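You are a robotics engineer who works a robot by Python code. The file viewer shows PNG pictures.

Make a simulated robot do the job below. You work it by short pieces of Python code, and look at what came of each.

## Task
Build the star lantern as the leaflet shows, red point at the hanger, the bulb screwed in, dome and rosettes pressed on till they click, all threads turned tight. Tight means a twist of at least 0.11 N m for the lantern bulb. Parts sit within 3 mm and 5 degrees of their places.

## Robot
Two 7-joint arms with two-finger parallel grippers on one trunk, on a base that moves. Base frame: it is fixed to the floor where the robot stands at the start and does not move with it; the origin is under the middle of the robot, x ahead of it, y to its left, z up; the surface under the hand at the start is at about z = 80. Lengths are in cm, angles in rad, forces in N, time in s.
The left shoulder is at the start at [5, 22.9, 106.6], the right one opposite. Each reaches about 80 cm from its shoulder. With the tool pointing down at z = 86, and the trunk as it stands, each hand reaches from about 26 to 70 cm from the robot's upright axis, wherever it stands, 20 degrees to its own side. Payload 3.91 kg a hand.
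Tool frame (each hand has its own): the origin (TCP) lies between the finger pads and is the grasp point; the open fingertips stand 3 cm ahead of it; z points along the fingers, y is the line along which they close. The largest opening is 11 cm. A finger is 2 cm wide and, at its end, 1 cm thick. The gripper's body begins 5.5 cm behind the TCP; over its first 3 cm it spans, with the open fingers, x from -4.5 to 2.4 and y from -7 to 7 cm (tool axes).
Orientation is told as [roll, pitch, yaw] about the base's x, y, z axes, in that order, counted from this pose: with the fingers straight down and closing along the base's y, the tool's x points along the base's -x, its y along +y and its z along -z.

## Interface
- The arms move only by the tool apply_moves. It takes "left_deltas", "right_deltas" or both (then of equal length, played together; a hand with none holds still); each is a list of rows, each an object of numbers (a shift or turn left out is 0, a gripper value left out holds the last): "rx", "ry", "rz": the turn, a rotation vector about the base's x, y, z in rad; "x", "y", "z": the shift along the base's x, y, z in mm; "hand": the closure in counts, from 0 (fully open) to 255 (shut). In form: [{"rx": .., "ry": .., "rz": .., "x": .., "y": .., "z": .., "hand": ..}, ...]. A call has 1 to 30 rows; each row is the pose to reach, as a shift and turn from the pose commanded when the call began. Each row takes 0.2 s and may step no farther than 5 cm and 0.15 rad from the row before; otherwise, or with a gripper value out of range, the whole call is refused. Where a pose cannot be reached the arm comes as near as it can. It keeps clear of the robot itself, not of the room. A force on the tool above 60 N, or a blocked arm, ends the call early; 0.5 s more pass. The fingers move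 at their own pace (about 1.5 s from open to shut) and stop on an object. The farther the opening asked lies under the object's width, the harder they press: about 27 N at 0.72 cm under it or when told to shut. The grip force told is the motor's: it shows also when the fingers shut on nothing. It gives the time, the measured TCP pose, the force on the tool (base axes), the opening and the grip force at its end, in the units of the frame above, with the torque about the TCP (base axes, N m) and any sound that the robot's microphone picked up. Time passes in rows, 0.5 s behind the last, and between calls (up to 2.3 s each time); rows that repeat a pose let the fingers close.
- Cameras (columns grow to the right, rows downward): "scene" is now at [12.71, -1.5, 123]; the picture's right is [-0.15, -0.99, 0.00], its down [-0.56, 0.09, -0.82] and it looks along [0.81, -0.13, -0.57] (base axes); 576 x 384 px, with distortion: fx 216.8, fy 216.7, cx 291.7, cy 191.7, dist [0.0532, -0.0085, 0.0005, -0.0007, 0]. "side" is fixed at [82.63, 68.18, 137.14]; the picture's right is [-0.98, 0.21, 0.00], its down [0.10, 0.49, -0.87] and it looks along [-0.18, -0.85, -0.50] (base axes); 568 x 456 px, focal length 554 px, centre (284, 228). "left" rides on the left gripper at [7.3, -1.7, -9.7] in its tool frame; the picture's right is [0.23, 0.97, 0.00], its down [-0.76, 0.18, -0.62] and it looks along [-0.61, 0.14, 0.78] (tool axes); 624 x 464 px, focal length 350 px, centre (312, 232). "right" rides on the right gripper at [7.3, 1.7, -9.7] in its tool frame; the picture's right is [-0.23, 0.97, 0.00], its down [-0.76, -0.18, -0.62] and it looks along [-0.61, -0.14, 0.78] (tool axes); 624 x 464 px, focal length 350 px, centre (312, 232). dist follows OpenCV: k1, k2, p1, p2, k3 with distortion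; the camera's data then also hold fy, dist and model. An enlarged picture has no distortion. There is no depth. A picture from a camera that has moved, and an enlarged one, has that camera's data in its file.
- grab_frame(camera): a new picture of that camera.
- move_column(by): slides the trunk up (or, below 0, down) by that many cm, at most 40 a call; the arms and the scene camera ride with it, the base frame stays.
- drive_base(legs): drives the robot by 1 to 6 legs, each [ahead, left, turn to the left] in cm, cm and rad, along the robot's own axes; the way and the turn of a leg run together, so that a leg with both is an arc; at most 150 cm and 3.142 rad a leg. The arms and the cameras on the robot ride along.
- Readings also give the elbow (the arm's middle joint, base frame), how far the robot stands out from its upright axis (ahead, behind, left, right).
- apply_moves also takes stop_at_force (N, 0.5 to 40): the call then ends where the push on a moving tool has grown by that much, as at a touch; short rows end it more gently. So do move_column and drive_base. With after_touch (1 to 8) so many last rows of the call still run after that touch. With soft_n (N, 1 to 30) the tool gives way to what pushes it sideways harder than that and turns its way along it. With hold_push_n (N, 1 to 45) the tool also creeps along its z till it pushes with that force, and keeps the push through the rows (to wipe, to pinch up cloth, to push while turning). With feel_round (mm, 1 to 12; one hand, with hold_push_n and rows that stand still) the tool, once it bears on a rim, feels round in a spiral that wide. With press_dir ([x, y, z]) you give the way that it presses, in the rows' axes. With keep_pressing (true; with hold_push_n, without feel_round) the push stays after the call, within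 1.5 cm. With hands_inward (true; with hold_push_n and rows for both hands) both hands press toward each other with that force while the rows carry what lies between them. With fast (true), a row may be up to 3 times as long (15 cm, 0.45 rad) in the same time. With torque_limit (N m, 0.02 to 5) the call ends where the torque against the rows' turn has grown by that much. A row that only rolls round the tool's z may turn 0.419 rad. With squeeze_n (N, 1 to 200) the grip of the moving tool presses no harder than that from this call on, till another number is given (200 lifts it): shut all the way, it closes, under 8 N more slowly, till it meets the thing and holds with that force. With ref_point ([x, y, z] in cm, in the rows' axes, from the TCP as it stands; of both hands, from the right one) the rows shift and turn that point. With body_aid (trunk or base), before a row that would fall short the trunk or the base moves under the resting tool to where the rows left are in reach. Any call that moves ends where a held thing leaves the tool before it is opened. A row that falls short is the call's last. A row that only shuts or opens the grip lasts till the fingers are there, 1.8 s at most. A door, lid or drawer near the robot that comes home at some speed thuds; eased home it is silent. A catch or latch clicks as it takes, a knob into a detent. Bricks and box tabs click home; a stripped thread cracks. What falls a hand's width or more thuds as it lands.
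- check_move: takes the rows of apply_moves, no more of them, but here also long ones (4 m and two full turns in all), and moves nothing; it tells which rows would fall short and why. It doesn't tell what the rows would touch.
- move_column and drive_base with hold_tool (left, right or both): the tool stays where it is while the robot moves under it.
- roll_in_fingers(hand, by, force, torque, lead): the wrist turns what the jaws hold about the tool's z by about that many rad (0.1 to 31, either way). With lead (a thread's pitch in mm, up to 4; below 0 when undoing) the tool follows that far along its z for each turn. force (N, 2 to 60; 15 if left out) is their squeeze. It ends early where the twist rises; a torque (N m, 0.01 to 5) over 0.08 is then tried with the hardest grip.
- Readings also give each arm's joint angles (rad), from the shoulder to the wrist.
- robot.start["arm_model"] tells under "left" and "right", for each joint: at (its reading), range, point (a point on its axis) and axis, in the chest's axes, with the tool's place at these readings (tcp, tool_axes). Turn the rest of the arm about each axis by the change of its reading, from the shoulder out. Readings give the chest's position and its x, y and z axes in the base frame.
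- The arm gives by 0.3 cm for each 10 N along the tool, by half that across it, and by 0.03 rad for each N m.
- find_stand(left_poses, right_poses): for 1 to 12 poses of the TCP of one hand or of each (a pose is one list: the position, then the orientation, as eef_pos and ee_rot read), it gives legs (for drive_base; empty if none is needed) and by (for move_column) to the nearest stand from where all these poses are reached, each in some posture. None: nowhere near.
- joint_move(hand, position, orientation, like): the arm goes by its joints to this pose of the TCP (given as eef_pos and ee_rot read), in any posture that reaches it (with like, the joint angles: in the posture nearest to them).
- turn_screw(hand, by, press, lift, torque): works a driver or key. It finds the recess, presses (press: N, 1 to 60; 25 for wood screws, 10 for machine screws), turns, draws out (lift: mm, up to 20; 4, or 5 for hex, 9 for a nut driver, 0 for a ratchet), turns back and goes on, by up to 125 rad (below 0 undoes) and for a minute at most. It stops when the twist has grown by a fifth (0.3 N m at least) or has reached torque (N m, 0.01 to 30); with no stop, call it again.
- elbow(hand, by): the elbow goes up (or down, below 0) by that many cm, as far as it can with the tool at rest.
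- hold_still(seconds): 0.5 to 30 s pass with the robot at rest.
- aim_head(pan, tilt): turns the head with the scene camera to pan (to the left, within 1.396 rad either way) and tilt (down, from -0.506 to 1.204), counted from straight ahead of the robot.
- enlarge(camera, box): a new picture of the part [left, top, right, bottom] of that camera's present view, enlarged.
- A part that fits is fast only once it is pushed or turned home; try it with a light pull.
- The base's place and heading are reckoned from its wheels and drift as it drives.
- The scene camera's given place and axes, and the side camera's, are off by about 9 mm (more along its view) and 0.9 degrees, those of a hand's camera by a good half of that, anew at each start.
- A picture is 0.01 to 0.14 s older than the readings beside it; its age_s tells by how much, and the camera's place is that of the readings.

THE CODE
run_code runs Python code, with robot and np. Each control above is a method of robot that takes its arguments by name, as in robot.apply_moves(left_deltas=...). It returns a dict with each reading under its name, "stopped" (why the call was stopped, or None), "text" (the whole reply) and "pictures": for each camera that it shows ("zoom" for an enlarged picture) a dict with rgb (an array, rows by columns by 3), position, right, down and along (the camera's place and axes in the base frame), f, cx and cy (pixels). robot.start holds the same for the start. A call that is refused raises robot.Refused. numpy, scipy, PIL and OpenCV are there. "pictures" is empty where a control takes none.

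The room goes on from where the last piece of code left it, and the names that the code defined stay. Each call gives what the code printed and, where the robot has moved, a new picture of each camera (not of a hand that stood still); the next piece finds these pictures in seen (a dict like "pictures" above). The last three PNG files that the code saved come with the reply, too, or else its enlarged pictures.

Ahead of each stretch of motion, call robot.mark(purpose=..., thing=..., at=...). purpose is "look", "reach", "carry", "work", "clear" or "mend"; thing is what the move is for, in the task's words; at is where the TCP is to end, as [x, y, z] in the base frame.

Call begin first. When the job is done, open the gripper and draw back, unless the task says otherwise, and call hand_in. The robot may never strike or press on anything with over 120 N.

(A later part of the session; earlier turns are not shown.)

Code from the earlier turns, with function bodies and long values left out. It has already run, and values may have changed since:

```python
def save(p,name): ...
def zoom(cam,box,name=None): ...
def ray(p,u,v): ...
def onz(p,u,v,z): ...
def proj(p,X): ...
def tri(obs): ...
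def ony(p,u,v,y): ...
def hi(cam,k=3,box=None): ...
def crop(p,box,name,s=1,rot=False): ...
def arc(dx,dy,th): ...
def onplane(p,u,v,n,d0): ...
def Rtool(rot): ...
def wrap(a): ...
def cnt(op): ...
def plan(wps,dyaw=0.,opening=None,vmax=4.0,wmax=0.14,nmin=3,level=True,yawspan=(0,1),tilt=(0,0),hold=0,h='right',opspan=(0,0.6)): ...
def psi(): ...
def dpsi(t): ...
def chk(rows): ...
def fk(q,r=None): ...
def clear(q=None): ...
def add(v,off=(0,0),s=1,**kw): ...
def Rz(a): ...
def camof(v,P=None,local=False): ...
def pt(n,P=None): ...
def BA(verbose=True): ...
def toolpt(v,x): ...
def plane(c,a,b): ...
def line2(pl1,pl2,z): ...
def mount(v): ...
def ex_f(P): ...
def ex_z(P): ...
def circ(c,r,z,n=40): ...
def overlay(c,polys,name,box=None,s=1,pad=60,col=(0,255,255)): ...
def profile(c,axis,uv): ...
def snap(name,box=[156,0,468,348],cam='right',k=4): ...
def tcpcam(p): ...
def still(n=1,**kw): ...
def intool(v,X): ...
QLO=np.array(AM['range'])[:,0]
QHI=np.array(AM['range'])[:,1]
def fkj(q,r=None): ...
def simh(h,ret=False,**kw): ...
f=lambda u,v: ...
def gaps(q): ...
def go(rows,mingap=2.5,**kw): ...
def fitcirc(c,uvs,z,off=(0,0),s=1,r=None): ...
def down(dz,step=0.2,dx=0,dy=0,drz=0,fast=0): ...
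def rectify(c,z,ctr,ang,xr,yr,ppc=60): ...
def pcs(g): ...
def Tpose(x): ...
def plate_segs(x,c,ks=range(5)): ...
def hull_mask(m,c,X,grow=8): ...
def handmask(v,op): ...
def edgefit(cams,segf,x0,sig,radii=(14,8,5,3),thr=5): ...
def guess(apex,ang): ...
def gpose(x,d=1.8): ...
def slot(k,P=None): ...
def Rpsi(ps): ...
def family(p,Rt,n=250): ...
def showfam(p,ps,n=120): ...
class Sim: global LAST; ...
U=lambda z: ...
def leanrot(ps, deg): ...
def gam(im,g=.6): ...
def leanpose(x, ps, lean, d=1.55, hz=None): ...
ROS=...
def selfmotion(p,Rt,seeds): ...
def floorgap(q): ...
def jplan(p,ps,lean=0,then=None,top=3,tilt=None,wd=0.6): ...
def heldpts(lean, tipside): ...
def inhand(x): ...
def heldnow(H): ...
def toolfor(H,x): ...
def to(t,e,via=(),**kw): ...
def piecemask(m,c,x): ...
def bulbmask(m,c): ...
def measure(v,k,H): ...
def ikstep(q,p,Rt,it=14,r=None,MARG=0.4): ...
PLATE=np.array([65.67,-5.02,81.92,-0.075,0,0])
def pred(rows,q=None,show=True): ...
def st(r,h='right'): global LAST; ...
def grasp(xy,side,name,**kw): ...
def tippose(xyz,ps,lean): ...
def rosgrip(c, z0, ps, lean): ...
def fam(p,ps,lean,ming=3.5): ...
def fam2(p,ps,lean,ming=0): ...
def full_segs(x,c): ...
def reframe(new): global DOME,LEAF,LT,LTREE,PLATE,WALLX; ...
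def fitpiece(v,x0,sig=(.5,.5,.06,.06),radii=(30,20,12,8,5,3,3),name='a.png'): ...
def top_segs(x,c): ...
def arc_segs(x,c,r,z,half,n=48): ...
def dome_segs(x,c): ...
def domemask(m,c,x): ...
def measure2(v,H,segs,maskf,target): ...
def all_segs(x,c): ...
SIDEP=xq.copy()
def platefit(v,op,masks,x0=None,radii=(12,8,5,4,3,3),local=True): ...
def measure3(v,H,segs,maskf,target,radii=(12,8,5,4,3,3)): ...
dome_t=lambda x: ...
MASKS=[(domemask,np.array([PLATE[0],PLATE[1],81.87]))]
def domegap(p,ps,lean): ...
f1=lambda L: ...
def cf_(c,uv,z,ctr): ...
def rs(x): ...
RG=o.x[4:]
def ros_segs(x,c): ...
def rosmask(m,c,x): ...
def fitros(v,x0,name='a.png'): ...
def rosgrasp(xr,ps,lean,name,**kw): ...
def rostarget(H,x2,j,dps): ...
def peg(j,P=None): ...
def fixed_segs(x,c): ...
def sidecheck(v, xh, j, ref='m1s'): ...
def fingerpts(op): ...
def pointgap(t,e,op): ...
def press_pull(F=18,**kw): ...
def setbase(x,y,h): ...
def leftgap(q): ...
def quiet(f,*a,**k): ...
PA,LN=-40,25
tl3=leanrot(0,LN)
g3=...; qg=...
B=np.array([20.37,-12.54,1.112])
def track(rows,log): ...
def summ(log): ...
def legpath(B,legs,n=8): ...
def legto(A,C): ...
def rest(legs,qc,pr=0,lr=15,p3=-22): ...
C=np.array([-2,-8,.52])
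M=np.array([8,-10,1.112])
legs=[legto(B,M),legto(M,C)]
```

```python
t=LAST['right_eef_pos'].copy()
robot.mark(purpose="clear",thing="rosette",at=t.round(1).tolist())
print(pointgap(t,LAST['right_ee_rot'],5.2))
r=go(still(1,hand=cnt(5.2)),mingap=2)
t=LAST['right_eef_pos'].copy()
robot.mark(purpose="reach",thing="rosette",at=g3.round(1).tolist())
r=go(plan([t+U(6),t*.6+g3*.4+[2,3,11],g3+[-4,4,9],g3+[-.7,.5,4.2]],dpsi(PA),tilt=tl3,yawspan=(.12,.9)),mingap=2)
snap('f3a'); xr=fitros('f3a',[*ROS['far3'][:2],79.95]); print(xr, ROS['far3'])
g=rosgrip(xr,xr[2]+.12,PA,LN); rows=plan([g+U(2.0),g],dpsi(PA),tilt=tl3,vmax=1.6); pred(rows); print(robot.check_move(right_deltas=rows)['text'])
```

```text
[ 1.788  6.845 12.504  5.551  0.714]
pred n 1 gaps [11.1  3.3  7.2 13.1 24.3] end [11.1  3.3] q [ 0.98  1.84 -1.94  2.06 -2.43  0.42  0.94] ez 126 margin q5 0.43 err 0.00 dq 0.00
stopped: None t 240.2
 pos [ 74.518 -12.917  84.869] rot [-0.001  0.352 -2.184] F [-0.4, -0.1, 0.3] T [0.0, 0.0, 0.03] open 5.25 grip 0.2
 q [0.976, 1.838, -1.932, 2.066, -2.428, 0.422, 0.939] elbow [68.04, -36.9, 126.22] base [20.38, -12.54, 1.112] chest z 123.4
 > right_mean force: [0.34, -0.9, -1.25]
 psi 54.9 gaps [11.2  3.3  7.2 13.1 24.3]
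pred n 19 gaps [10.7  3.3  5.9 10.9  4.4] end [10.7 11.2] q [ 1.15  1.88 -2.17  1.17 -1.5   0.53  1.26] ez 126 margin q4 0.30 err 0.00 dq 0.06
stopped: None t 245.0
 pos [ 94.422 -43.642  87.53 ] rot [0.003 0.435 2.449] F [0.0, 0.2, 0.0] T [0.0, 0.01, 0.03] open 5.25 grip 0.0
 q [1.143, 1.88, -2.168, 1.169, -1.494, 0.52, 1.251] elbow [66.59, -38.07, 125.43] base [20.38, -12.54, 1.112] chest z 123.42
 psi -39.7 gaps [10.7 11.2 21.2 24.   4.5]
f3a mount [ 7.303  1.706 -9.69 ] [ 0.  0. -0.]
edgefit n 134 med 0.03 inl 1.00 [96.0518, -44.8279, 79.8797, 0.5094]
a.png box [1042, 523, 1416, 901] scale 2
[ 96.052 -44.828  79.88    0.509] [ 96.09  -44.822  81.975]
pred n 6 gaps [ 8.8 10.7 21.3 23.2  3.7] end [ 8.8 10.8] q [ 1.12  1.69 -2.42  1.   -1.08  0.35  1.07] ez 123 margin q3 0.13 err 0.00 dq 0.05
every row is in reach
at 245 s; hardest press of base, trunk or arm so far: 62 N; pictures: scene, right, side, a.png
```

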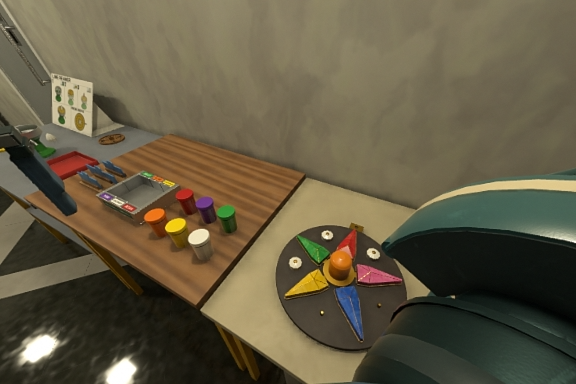

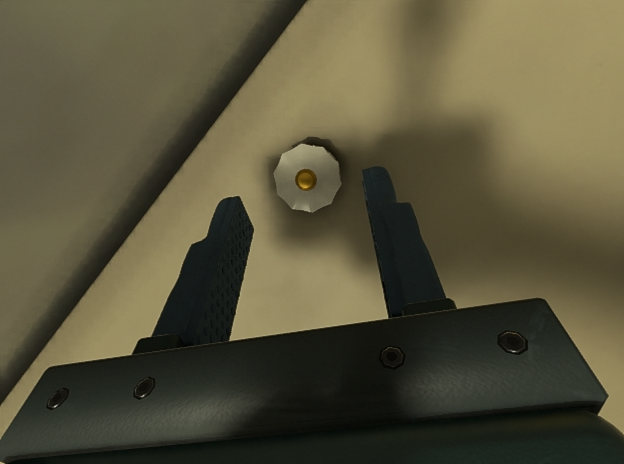

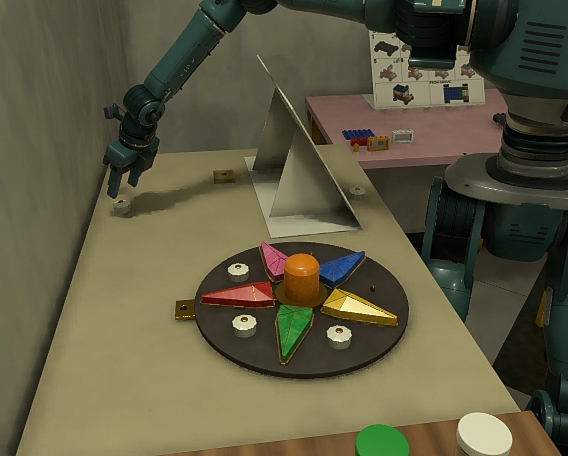

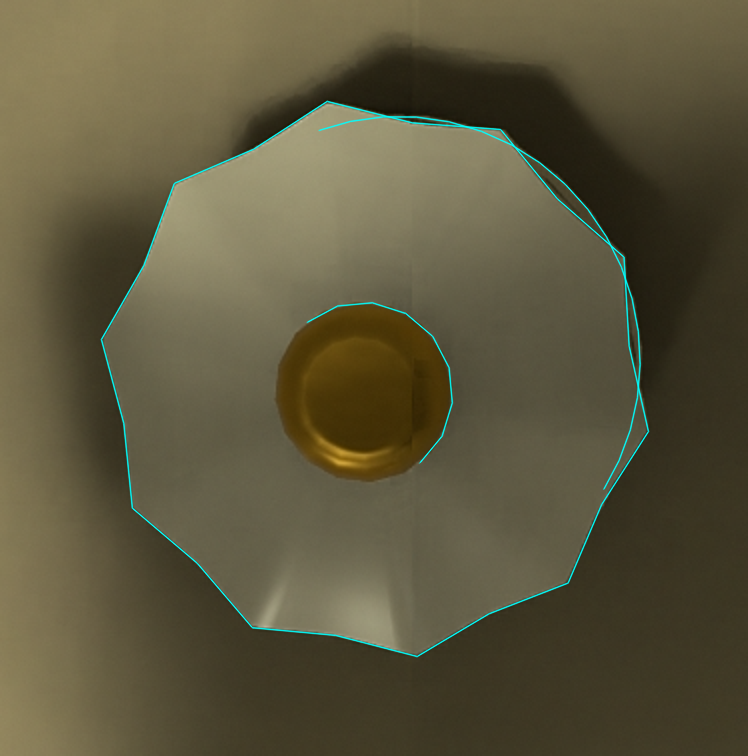

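```python
H,x2=rosgrasp(xr,PA,LN,'f3b',mingap=2); E2=LAST['right_ee_rot'].copy()
g=LAST['right_eef_pos'].copy()
M=np.array([8,-10,1.112]); C=np.array([-2,-8,.52]); legs=[legto(B,M),legto(M,C)]
for Ph in ([80,-5,96],[78,-5,97]):
  with Sim() as S:
    S.go(plan([g+[-1,0,4],[88,-28,93],Ph],dpsi(-5),tilt=tl3),'carry'); qc=np.array(LAST['right_joint angles'])
    G=[]
    for x in legpath(B,legs[:1]): setbase(*x); G.append(gaps(qc))
    print('ride',np.min(G,0),fkj(qc)[0]); B0=B; B=M; rest(legs[1:],qc); B=B0
```

```text
pred n 6 gaps [ 8.8 10.7 21.3 23.2  3.7] end [ 8.8 10.8] q [ 1.12  1.69 -2.42  1.   -1.08  0.35  1.07] ez 123 margin q3 0.13 err 0.00 dq 0.05
stopped: None t 246.7
 pos [ 95.302 -44.211  83.47 ] rot [-0.001  0.434  2.441] F [0.4, 0.3, -0.1] T [-0.01, 0.05, 0.01] open 5.25 grip 0.0
 q [1.147, 1.688, -2.449, 0.991, -1.066, 0.354, 1.059] elbow [69.3, -34.19, 123.07] base [20.38, -12.54, 1.112] chest z 123.4
 psi -40.2 gaps [ 8.7 10.7 22.9 23.3  3.6]
pred n 1 gaps [ 8.7 10.7 22.9 23.3  3.6] end [ 8.7 10.7] q [ 1.15  1.69 -2.45  0.99 -1.07  0.35  1.06] ez 123 margin q3 0.12 err 0.00 dq 0.00
stopped: None t 247.4
 pos [ 95.276 -44.248  83.469] rot [0.    0.434 2.441] F [0.3, -0.1, 0.1] T [0.04, -0.01, -0.01] open 3.53 grip 26.4
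 q [1.147, 1.688, -2.449, 0.991, -1.068, 0.354, 1.059] elbow [69.3, -34.19, 123.07] base [20.38, -12.54, 1.112] chest z 123.4
 > right_mean force: [0.01, 0.08, -0.26]
 psi -40.2 gaps [ 8.7 10.7 22.9 23.3  3.6]
f3b mount [ 7.303  1.706 -9.689] [-0.  0. -0.]
edgefit n 121 med 0.00 inl 1.00 [96.0806, -44.9279, 79.8864, 0.5061]
c.png box [994, 614, 1437, 1055] scale 2
in hand [-0.549 -0.     3.694]
carry pred n 18 gaps [ 8.9 10.5 12.3 14.3  3.6] end [ 9.8 11. ] q [ 0.85  1.66 -1.25  2.1  -2.18  1.28  1.83] ez 125 margin q3 0.12 err 0.00 dq 0.08
ride [ 9.862  8.729 17.87  16.413 22.738] [67.777 -2.666 96.05 ]
    drive gap 6.3 left 23 marg 0.50 err 0.0 dq 0.15 q6 1.34 [ 1.18  0.6  -1.22  1.19 -2.31  1.39  1.18] [ 43. -27. 114.]
    peg2 gap 11.4 left 16 marg 0.32 err 0.0 dq 0.13 q6 1.40 [ 0.9   0.71 -1.35  1.67 -2.54  1.41  1.64] [ 40. -32. 108.]
    rosr gap 3.0 left 17 marg 0.16 err 0.0 dq 0.15 q6 0.52 [ 0.57  1.75 -1.56  2.02 -2.39  0.52  1.35] [ 27. -53. 127.]
    peg3 gap 3.2 left 24 marg 0.19 err 0.0 dq 0.16 q6 0.53 [ 0.9   0.91 -1.23  1.45 -2.21  1.29  1.49] [ 40. -38. 111.]
carry pred n 18 gaps [ 8.9 10.3 12.1 13.5  3.6] end [10.  10.9] q [ 0.85  1.68 -1.23  2.18 -2.18  1.33  1.88] ez 125 margin q3 0.12 err 0.00 dq 0.09
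ride [10.1    9.134 17.516 15.915 24.738] [65.777 -2.662 97.05 ]
    drive gap 6.5 left 21 marg 0.42 err 0.0 dq 0.14 q6 1.39 [ 1.17  0.64 -1.2   1.31 -2.32  1.45  1.23] [ 43. -28. 114.]
    peg2 gap 11.8 left 16 marg 0.32 err 0.0 dq 0.11 q6 1.41 [ 0.89  0.71 -1.34  1.67 -2.54  1.41  1.63] [ 40. -32. 108.]
    rosr gap 3.0 left 17 marg 0.16 err 0.0 dq 0.15 q6 0.52 [ 0.56  1.75 -1.55  2.02 -2.39  0.52  1.35] [ 27. -53. 127.]
    peg3 gap 3.2 left 24 marg 0.19 err 0.0 dq 0.16 q6 0.53 [ 0.89  0.91 -1.22  1.45 -2.22  1.3   1.48] [ 39. -38. 111.]
at 247 s; hardest press of base, trunk or arm so far: 62 N; pictures: scene, right, side, c.png
```

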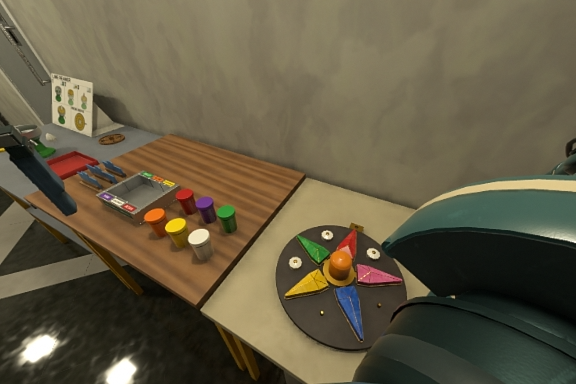

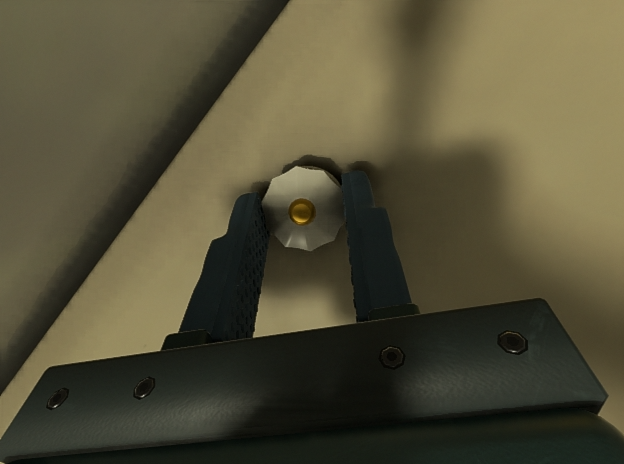

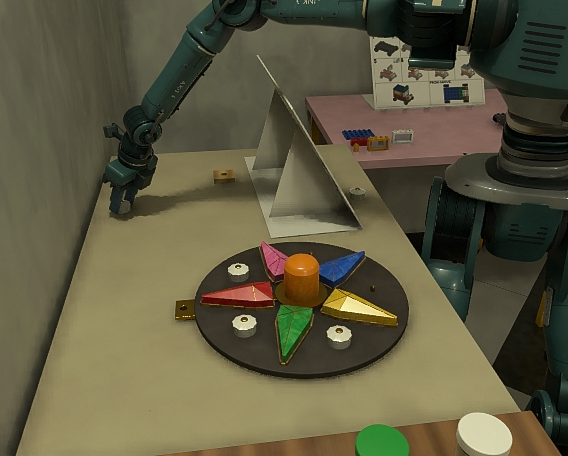

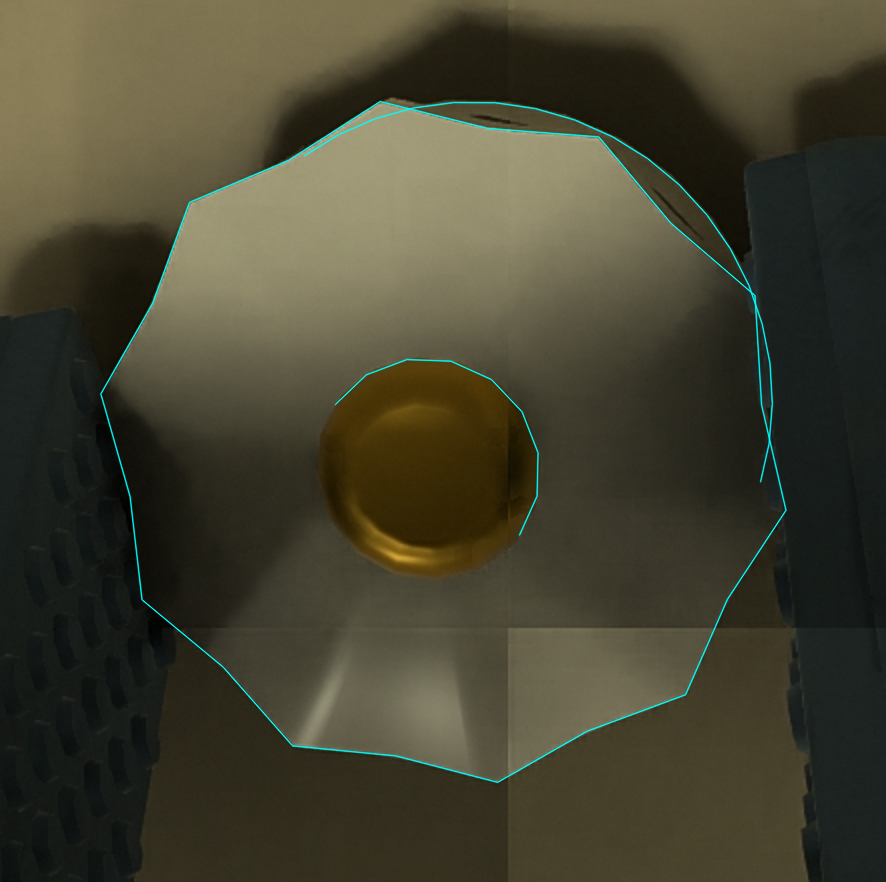

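```python
t2=rosgrip(peg(2),81.44,-5,LN)
robot.mark(purpose="carry",thing="rosette",at=t2.round(1).tolist())
r=go(plan([g+[-1,0,4],[88,-28,93],[78,-5,97]],dpsi(-5),tilt=E2[:2]),mingap=2)
assert r['stopped'] is None
r=robot.drive_base(legs=[legs[0]]); st(r); print(gaps(LAST['right_joint angles']))
```

```text
pred n 18 gaps [ 8.9 10.4 12.1 13.5  3.6] end [10.  10.9] q [ 0.85  1.68 -1.23  2.18 -2.18  1.33  1.88] ez 125 margin q3 0.12 err 0.00 dq 0.09
stopped: None t 251.4
 pos [77.86  -4.794 97.036] rot [0.002 0.437 3.052] F [-0.5, -0.3, 0.0] T [-0.03, -0.01, 0.0] open 3.53 grip 26.8
 q [0.862, 1.67, -1.244, 2.182, -2.182, 1.335, 1.883] elbow [70.74, -32.21, 124.41] base [20.38, -12.54, 1.112] chest z 123.41
 psi -5.1 gaps [ 9.9 10.8 18.3 16.9 23.4]
stopped: None t 253.4
 pos [65.471 -2.311 97.094] rot [0.004 0.437 3.052] F [0.2, 0.5, -0.4] T [-0.04, 0.01, 0.0] open 3.53 grip 27.5
 q [0.862, 1.672, -1.244, 2.182, -2.182, 1.335, 1.883] elbow [58.5, -29.66, 124.66] base [7.82, -10.49, 1.113] chest z 123.32
[10.701  9.994 18.904 17.006 35.94 ]
at 253 s; hardest press of base, trunk or arm so far: 62 N; pictures: scene, right, left, side
```

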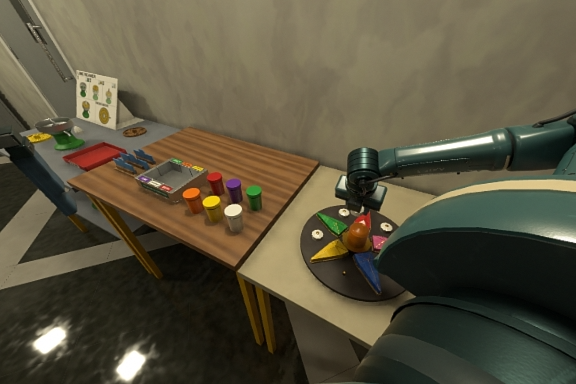

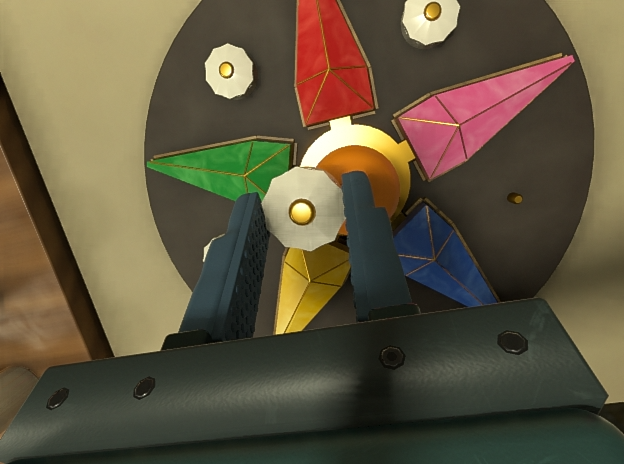

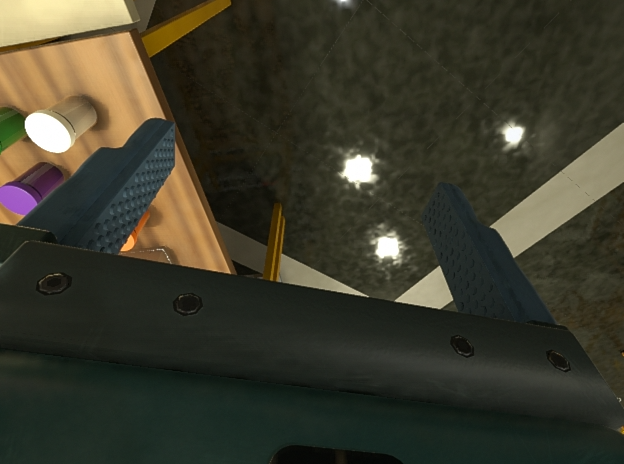

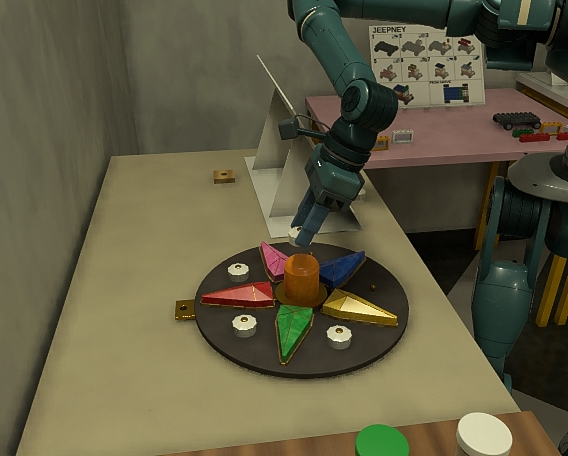

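```python
Mn=np.array(LAST['robot x, y, heading']); leg=legto(Mn,C); print(leg)
r=robot.drive_base(legs=[leg],hold_tool='right'); st(r); print(gaps(LAST['right_joint angles']))
STAND=3
snap('f3c',[0,0,624,348]); xh=heldnow(H)
c,x1,xp=platefit('f3c',LAST['right_opening'],MASKS+[(rosmask,xh)],radii=(40,25,16,12,8,5,4,3,3)); print(x1,xp,PLATE)
overlay(c,all_segs(x1,c)+ros_segs(xh,c),'a.png',box=[0,0,2496,1400],s=.5)
```

```text
[-4.982589105013981, 8.992635006349394, -0.593]
stopped: None t 258.6
 pos [65.048 -1.897 97.001] rot [0.005 0.437 3.062] F [-0.5, 0.3, -0.5] T [-0.01, 0.01, -0.02] open 3.53 grip 26.6
 q [1.178, 0.658, -1.223, 1.335, -2.307, 1.45, 1.248] elbow [42.68, -27.87, 114.11] base [-2.07, -7.51, 0.53] chest z 123.18
[13.164 12.153 19.411 17.491 36.258]
f3c mount [ 7.303  1.707 -9.691] [-0. -0.  0.]
edgefit n 797 med 0.87 inl 0.83 [65.4672, -4.4276, 81.9834, -0.0763]
edgefit n 525 med 0.00 inl 1.00 [65.5103, -4.4534, 81.917, -0.0768]
[65.467 -4.428 81.983 -0.076] [65.51  -4.453 81.917 -0.077] [65.81  -4.53  81.92  -0.077  0.     0.   ]
a.png box [0, 0, 2496, 1400] scale 0.5
at 259 s; hardest press of base, trunk or arm so far: 62 N; pictures: scene, right, left, side, a.png
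```

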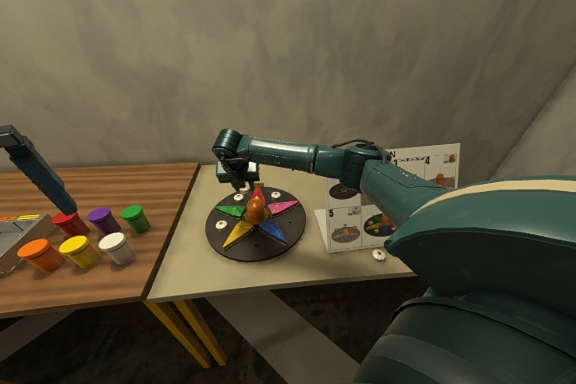

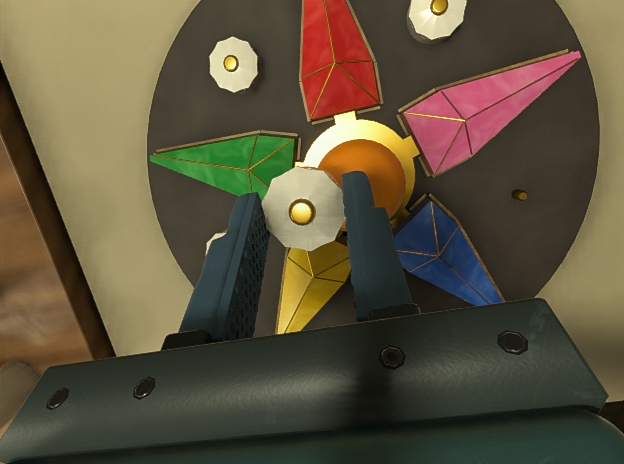

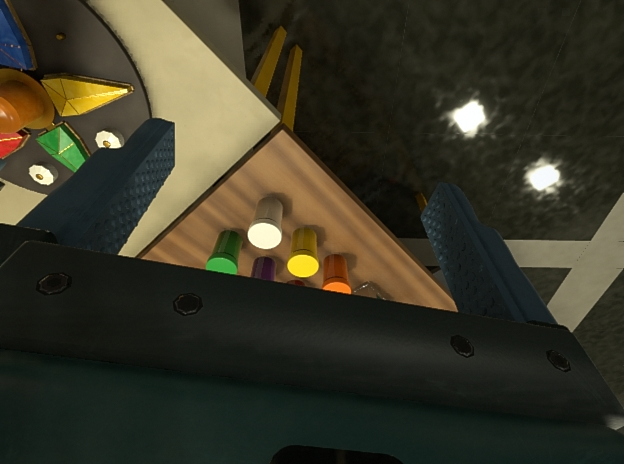

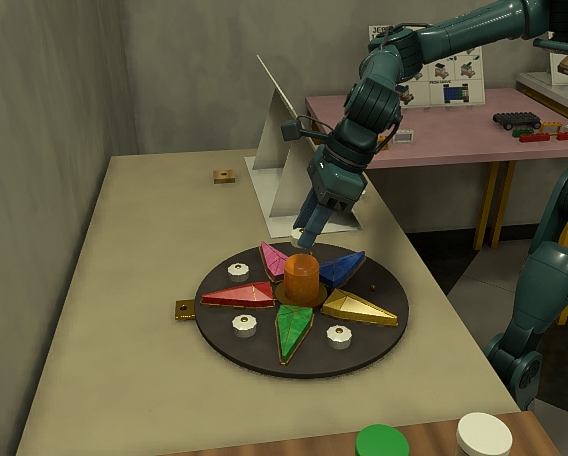

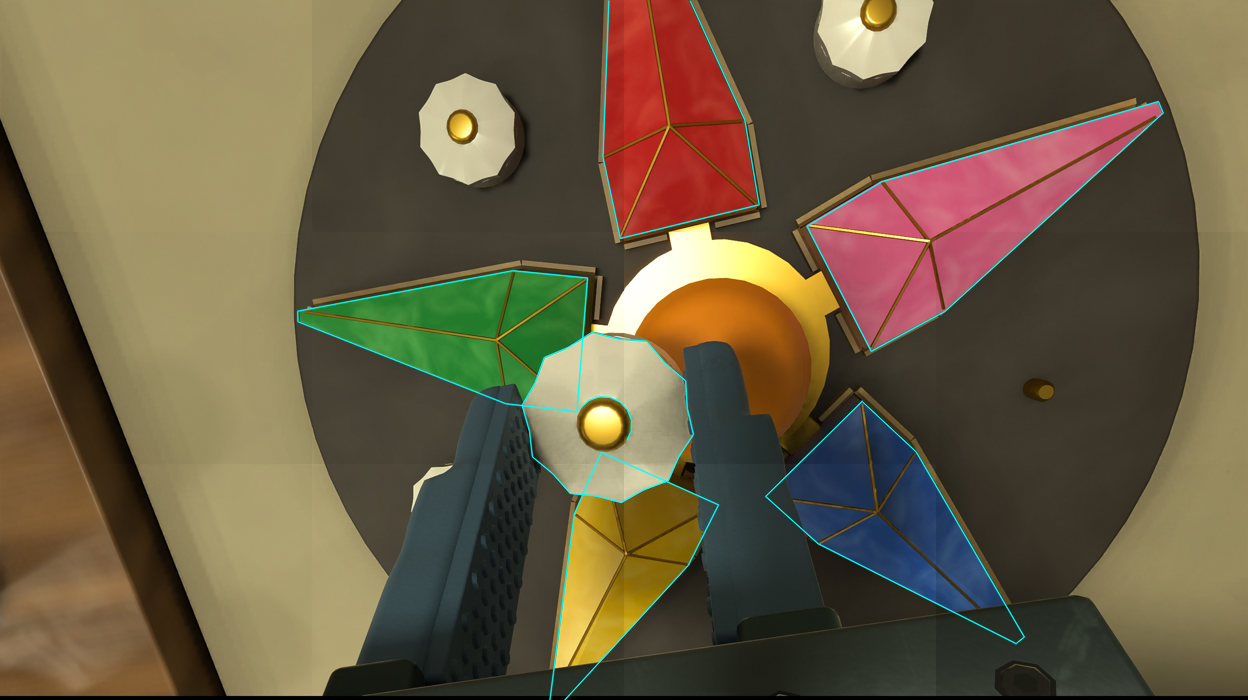

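```python
print([ (f.__name__,np.round(x,2)) for f,x in MASKS])
old=PLATE.copy(); reframe(xp); sh=np.r_[PLATE[:2]-old[:2]]
MASKS=[(f,np.r_[np.array(x[:2])+sh,x[2:]]) for f,x in MASKS]
t,e=rostarget(H,x2,2,float(wrap(np.radians(-5-180)-E2[2]))); print(t,e,pointgap(t,e,5.4),domegap(t,-5,LN))
robot.mark(purpose="carry",thing="rosette",at=t.round(1).tolist())
r=go(to(t+U(1.8),e,via=[[58,-2.8,95.5],t+[.7,0,6]]),mingap=2)
d,xh,xp=measure3('f3d',H,ros_segs,rosmask,lambda x:peg(2,x)); print(xp,PLATE)
```

```text
[('domemask', array([65.81, -4.53, 81.87])), ('rosmask', array([76.21,  1.86, 81.32])), ('rosmask', array([62.95,  7.33, 81.32])), ('rosmask', array([ 75.1 , -12.44,  81.32]))]
frame shift [-0.3    0.077  0.   ] 0.0007025953739325658
[52.297 -3.425 84.903] [0.    0.434 3.054] [16.047  8.847  1.846  1.892  8.908] 10.559803127549609
pred n 8 gaps [12.9 11.9 19.2 15.6 36.3] end [13. 13.] q [ 0.92  0.75 -1.34  1.73 -2.5   1.44  1.64] ez 109 margin q5 0.36 err 0.00 dq 0.07
stopped: None t 261.2
 pos [52.402 -3.588 86.722] rot [0.005 0.438 3.059] F [0.2, 0.0, -0.2] T [-0.02, -0.02, -0.01] open 3.53 grip 27.5
 q [0.906, 0.752, -1.318, 1.731, -2.517, 1.445, 1.62] elbow [40.15, -32.09, 108.86] base [-2.07, -7.51, 0.53] chest z 123.18
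 psi -4.7 gaps [13.  12.9 19.1 15.5 48.5]
f3d mount [ 7.303  1.707 -9.689] [-0. -0.  0.]
edgefit n 121 med 0.02 inl 0.99 [53.4589, -3.6956, 83.1422, 1.1227, -0.0054, 0.0023]
edgefit n 812 med 0.54 inl 0.81 [65.4305, -4.4041, 81.9234, -0.0772]
edgefit n 330 med 0.02 inl 1.00 [65.4783, -4.4292, 81.9446, -0.0783]
slip in hand [-0.006 -0.003 -0.001] tilt [-0.005  0.002] 
HAND CAM: seat - part [-0.143  0.221 -1.798] (by points [-0.192  0.232 -1.819] )
a.png box [0, 0, 2496, 1400] scale 0.5
edgefit n 421 med 0.54 inl 0.95 [65.6512, -4.5943, 81.9198, -0.0737]
b.png box [1372, 998, 1600, 1187] scale 3
[65.478 -4.429 81.945 -0.078] [65.51  -4.453 81.92  -0.077  0.     0.   ]
at 261 s; hardest press of base, trunk or arm so far: 62 N; pictures: scene, right, side, a.png, b.png
```

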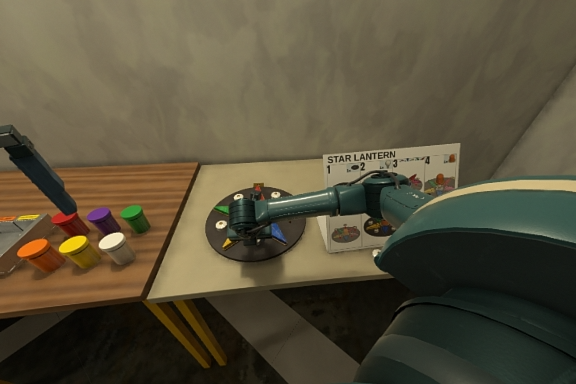

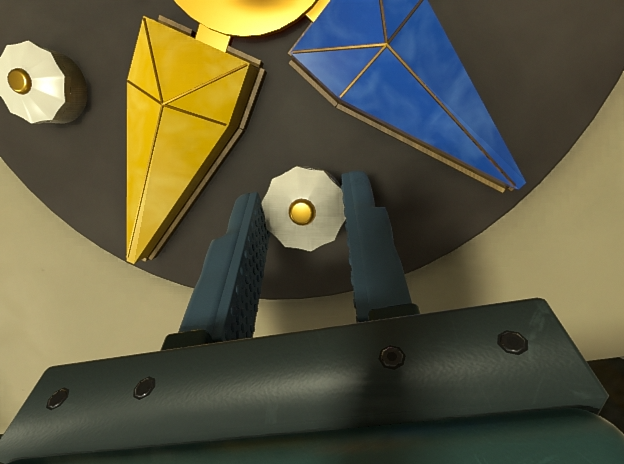

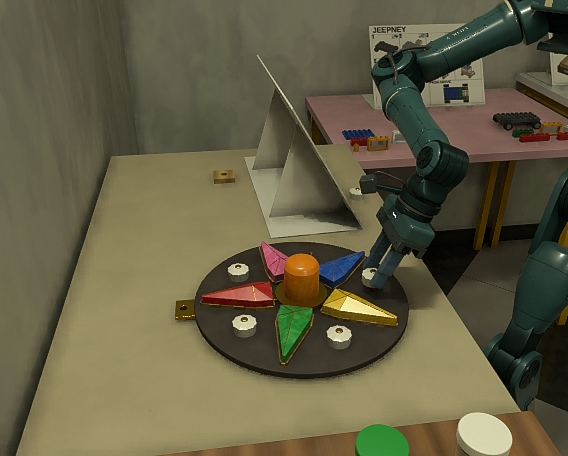

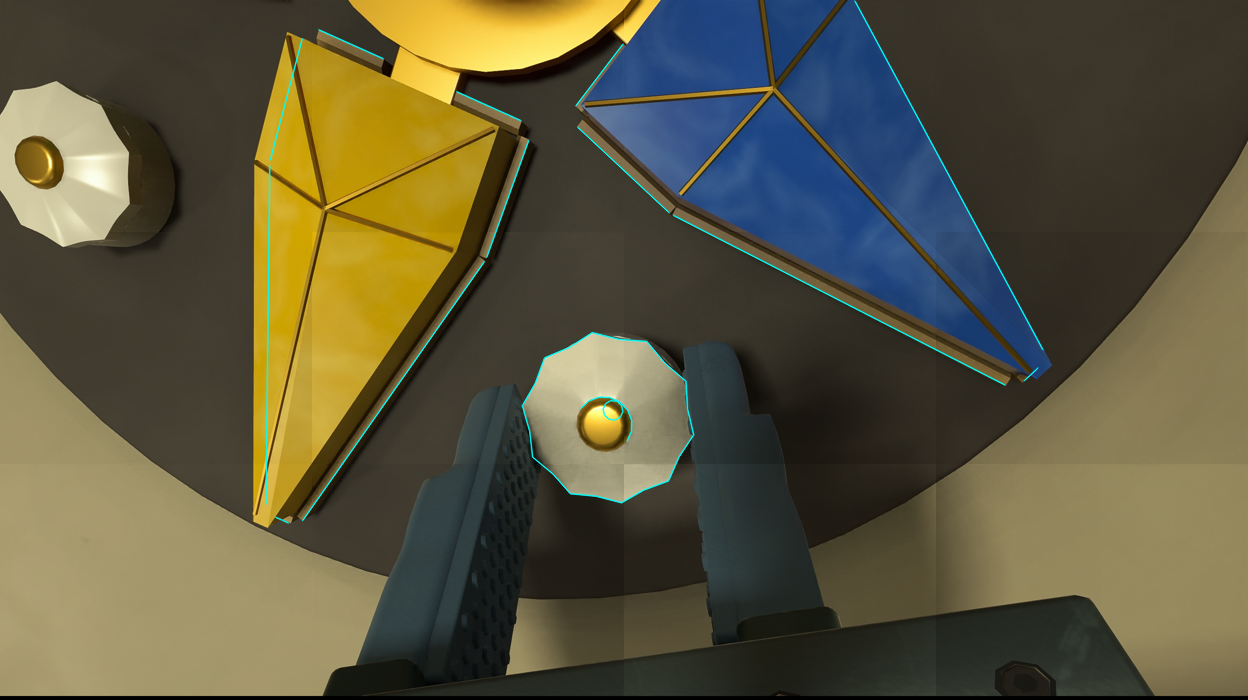

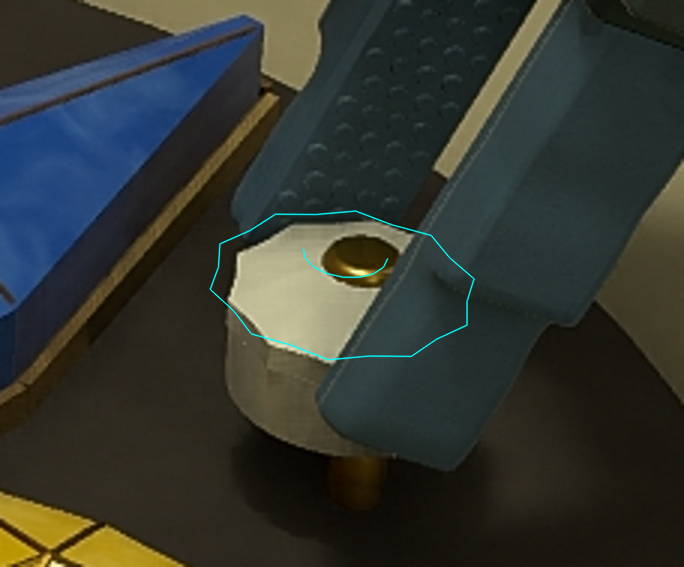

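```python
print(SIDEP); SIDEP=np.array(SIDEP,float); SIDEP[:2]+=sh
cc=camof('f3ds'); m=handmask('f3ds',0); rosmask(m,cc,xh)
for f,x in MASKS: f(m,cc,x)
xq=edgefit([(cc,m)],all_segs,SIDEP[:4],[.3,.3,.003,.02],radii=(4,3,2))
c,x1,xp=platefit('f3d',LAST['right_opening'],MASKS+[(rosmask,xh)])
cc['position']=cc['position']-(peg(2,xq)-peg(2,x1)); pg=peg(2,xp)
overlay(cc,ros_segs(xh,cc)+arc_segs(xh,cc,RG[2],0,90)+arc_segs([*pg,0],cc,.4,0,90),'b.png',s=3,pad=70)
```

```text
[65.71  -4.6   81.92  -0.075  0.     0.   ]
edgefit n 516 med 0.48 inl 1.00 [65.4382, -4.5025, 81.9198, -0.0751]
edgefit n 812 med 0.54 inl 0.81 [65.4305, -4.4041, 81.9234, -0.0772]
edgefit n 330 med 0.02 inl 1.00 [65.4783, -4.4292, 81.9446, -0.0783]
b.png box [1377, 999, 1605, 1237] scale 3
at 261 s; hardest press of base, trunk or arm so far: 62 N; pictures: b.png
```

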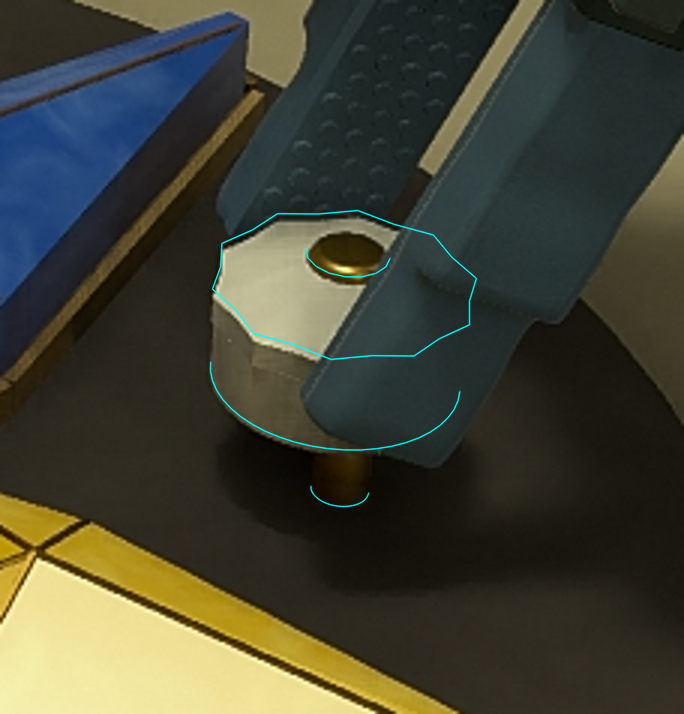

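```python
d=np.array([-.15,.2,-1.79]); p0=LAST['right_eef_pos'].copy(); seat=p0+d
r=go(down(-d[2]+0.15,0.15,dx=d[0],dy=d[1],fast=0.3),stop_at_force=3.5,mingap=2)
ov=LAST['right_eef_pos']-seat; print('over seat',ov)
d,xh,xp=measure3('f3e',H,ros_segs,rosmask,lambda x:peg(2,x))
```

```text
pred n 12 gaps [12.9 12.7 19.  15.5 48.5] end [12.9 12.7] q [ 0.95  0.74 -1.42  1.69 -2.51  1.38  1.67] ez 109 margin q5 0.34 err 0.00 dq 0.01
stopped: stopped in row 12 (right hand): the force on the tool changed by as much as was asked; the commanded pose now lies on the row's line, as far along as the tool got t 264.2
 pos [52.486 -3.203 85.109] rot [0.005 0.438 3.059] F [-0.5, -1.0, 0.8] T [-0.01, 0.02, 0.01] open 3.53 grip 27.2
 q [0.885, 0.731, -1.33, 1.693, -2.541, 1.415, 1.627] elbow [39.87, -31.24, 108.03] base [-2.07, -7.51, 0.53] chest z 123.17
 psi -4.8 gaps [12.9 12.7 19.  15.6 48.6]
over seat [0.235 0.185 0.178]
f3e mount [ 7.303  1.707 -9.69 ] [ 0.  0. -0.]
edgefit n 121 med 0.01 inl 0.99 [53.5428, -3.3153, 81.5341, 1.1218, -0.0059, 0.0028]
edgefit n 573 med 0.45 inl 0.92 [65.5361, -4.4326, 81.682, -0.079]
edgefit n 294 med 0.20 inl 0.99 [65.5492, -4.483, 81.7338, -0.0797]
slip in hand [-0.008 -0.004  0.003] tilt [-0.006  0.003] 
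HAND CAM: seat - part [-0.155 -0.197 -0.4  ] (by points [-0.169 -0.155 -0.452] )
a.png box [0, 0, 2496, 1400] scale 0.5
edgefit n 516 med 0.49 inl 1.00 [65.4379, -4.5024, 81.9198, -0.0751]
b.png box [1379, 1031, 1606, 1221] scale 3
at 264 s; hardest press of base, trunk or arm so far: 62 N; pictures: scene, right, side, a.png, b.png
```

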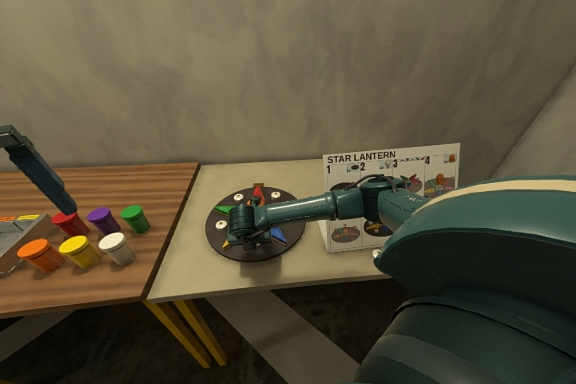

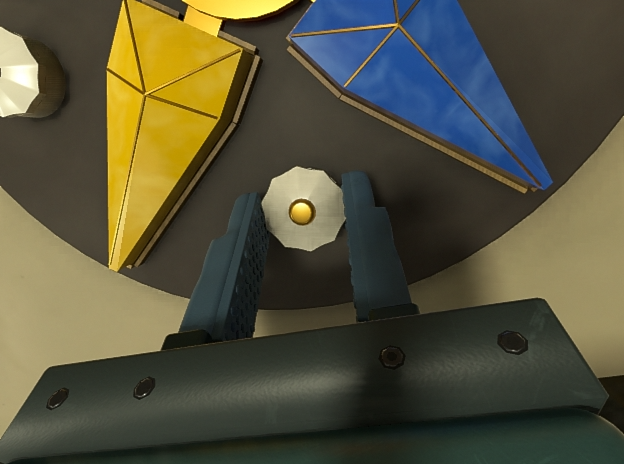

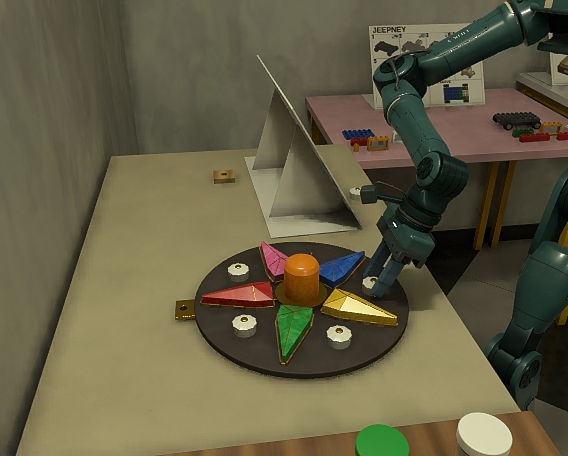

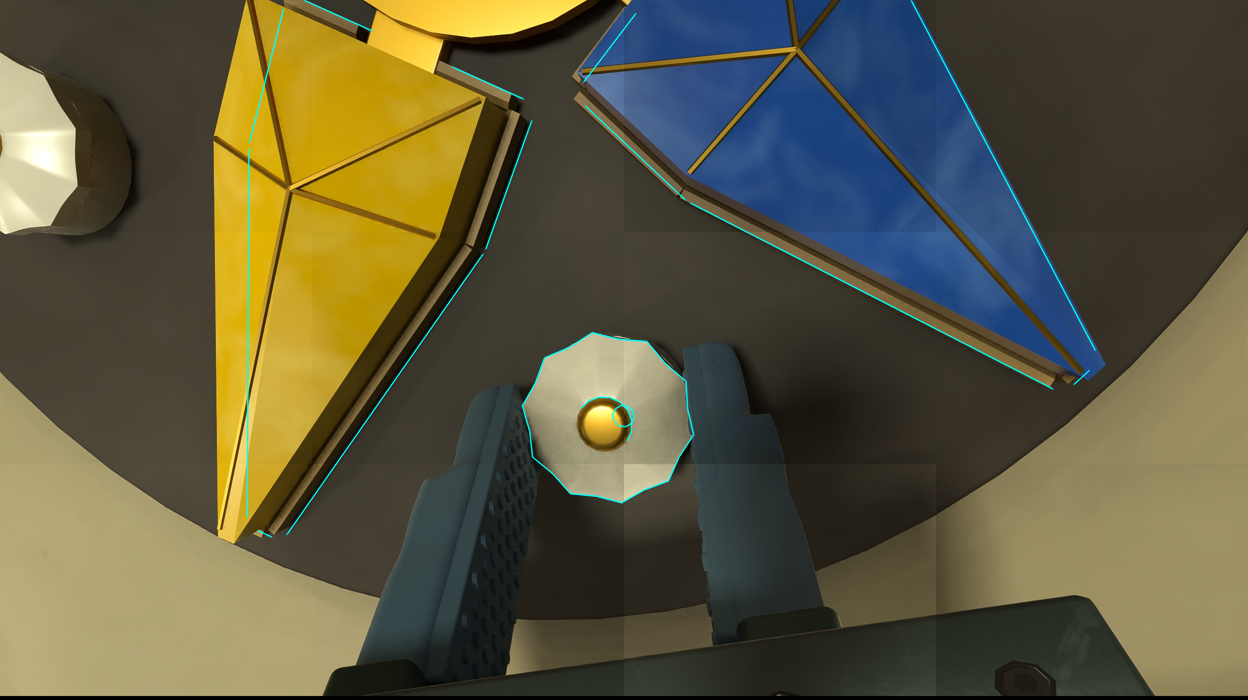

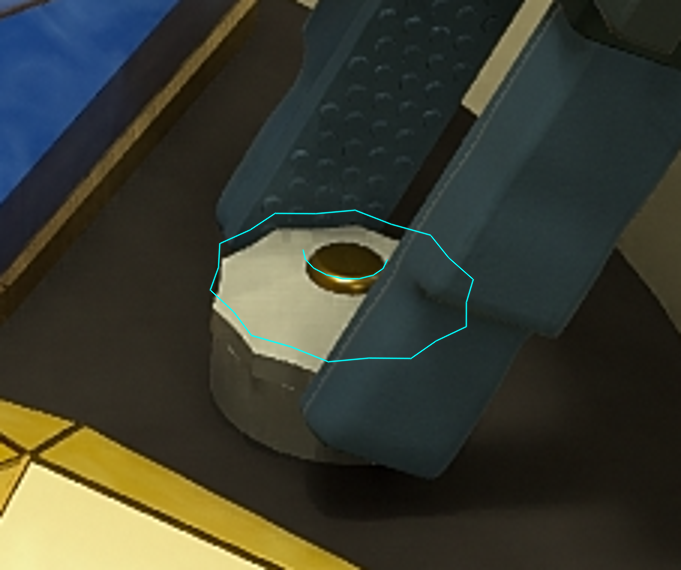

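```python
c,x1,xp=platefit('f3e',LAST['right_opening'],MASKS+[(rosmask,xh)],x0=PLATE[:4]+[.2,.2,0,0],radii=(25,16,12,8,5,4,3,3)); print(peg(2,xp)-xh[:3])
overlay(c,fixed_segs(xp,c)+ros_segs(xh,c),'a.png',box=[0,0,2496,1400],s=.5)
dd=peg(2,xp)-xh[:3]
if np.abs(dd[:2]).max()<.13 and -.28<dd[2]<-.08: ok=press_pull(mingap=2)
```

```text
edgefit n 872 med 0.53 inl 0.73 [65.6541, -4.2614, 81.9142, -0.0756]
edgefit n 334 med 0.02 inl 1.00 [65.6727, -4.3095, 81.959, -0.079]
[-0.032 -0.031 -0.175]
a.png box [0, 0, 2496, 1400] scale 0.5
pred n 8 gaps [12.9 12.5 18.8 15.6 48.4] end [12.9 12.5] q [ 0.93  0.73 -1.41  1.67 -2.52  1.37  1.66] ez 109 margin q5 0.32 err 0.00 dq 0.01
stopped: None t 266.0
 pos [52.326 -3.349 84.959] rot [0.    0.441 3.054] F [-5.0, -5.5, 17.0] T [-0.27, 0.07, -0.07] open 3.53 grip 26.7
 q [0.88, 0.728, -1.326, 1.684, -2.545, 1.408, 1.627] elbow [39.67, -31.56, 108.06] base [-2.07, -7.51, 0.53] chest z 123.35
 > heard: snap
 psi -5.0 gaps [13.2 12.9 19.  15.6 48.6]
pred n 4 gaps [13.2 13.  19.1 15.6 48.7] end [13.3 13.2] q [ 0.91  0.74 -1.34  1.71 -2.52  1.43  1.64] ez 109 margin q5 0.32 err 0.00 dq 0.01
stopped: None t 267.0
 pos [52.364 -3.175 84.883] rot [0.003 0.434 3.053] F [1.6, -1.3, -5.6] T [0.0, 0.05, -0.06] open 3.53 grip 27.1
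 q [0.881, 0.726, -1.325, 1.689, -2.541, 1.417, 1.63] elbow [39.96, -31.36, 108.1] base [-2.07, -7.51, 0.53] chest z 123.18
 > right_mean force: [1.09, -1.11, -4.38]
 psi -5.1 gaps [13.  12.8 19.3 15.9 48.7]
at 267 s; hardest press of base, trunk or arm so far: 62 N; pictures: scene, side, a.png
```

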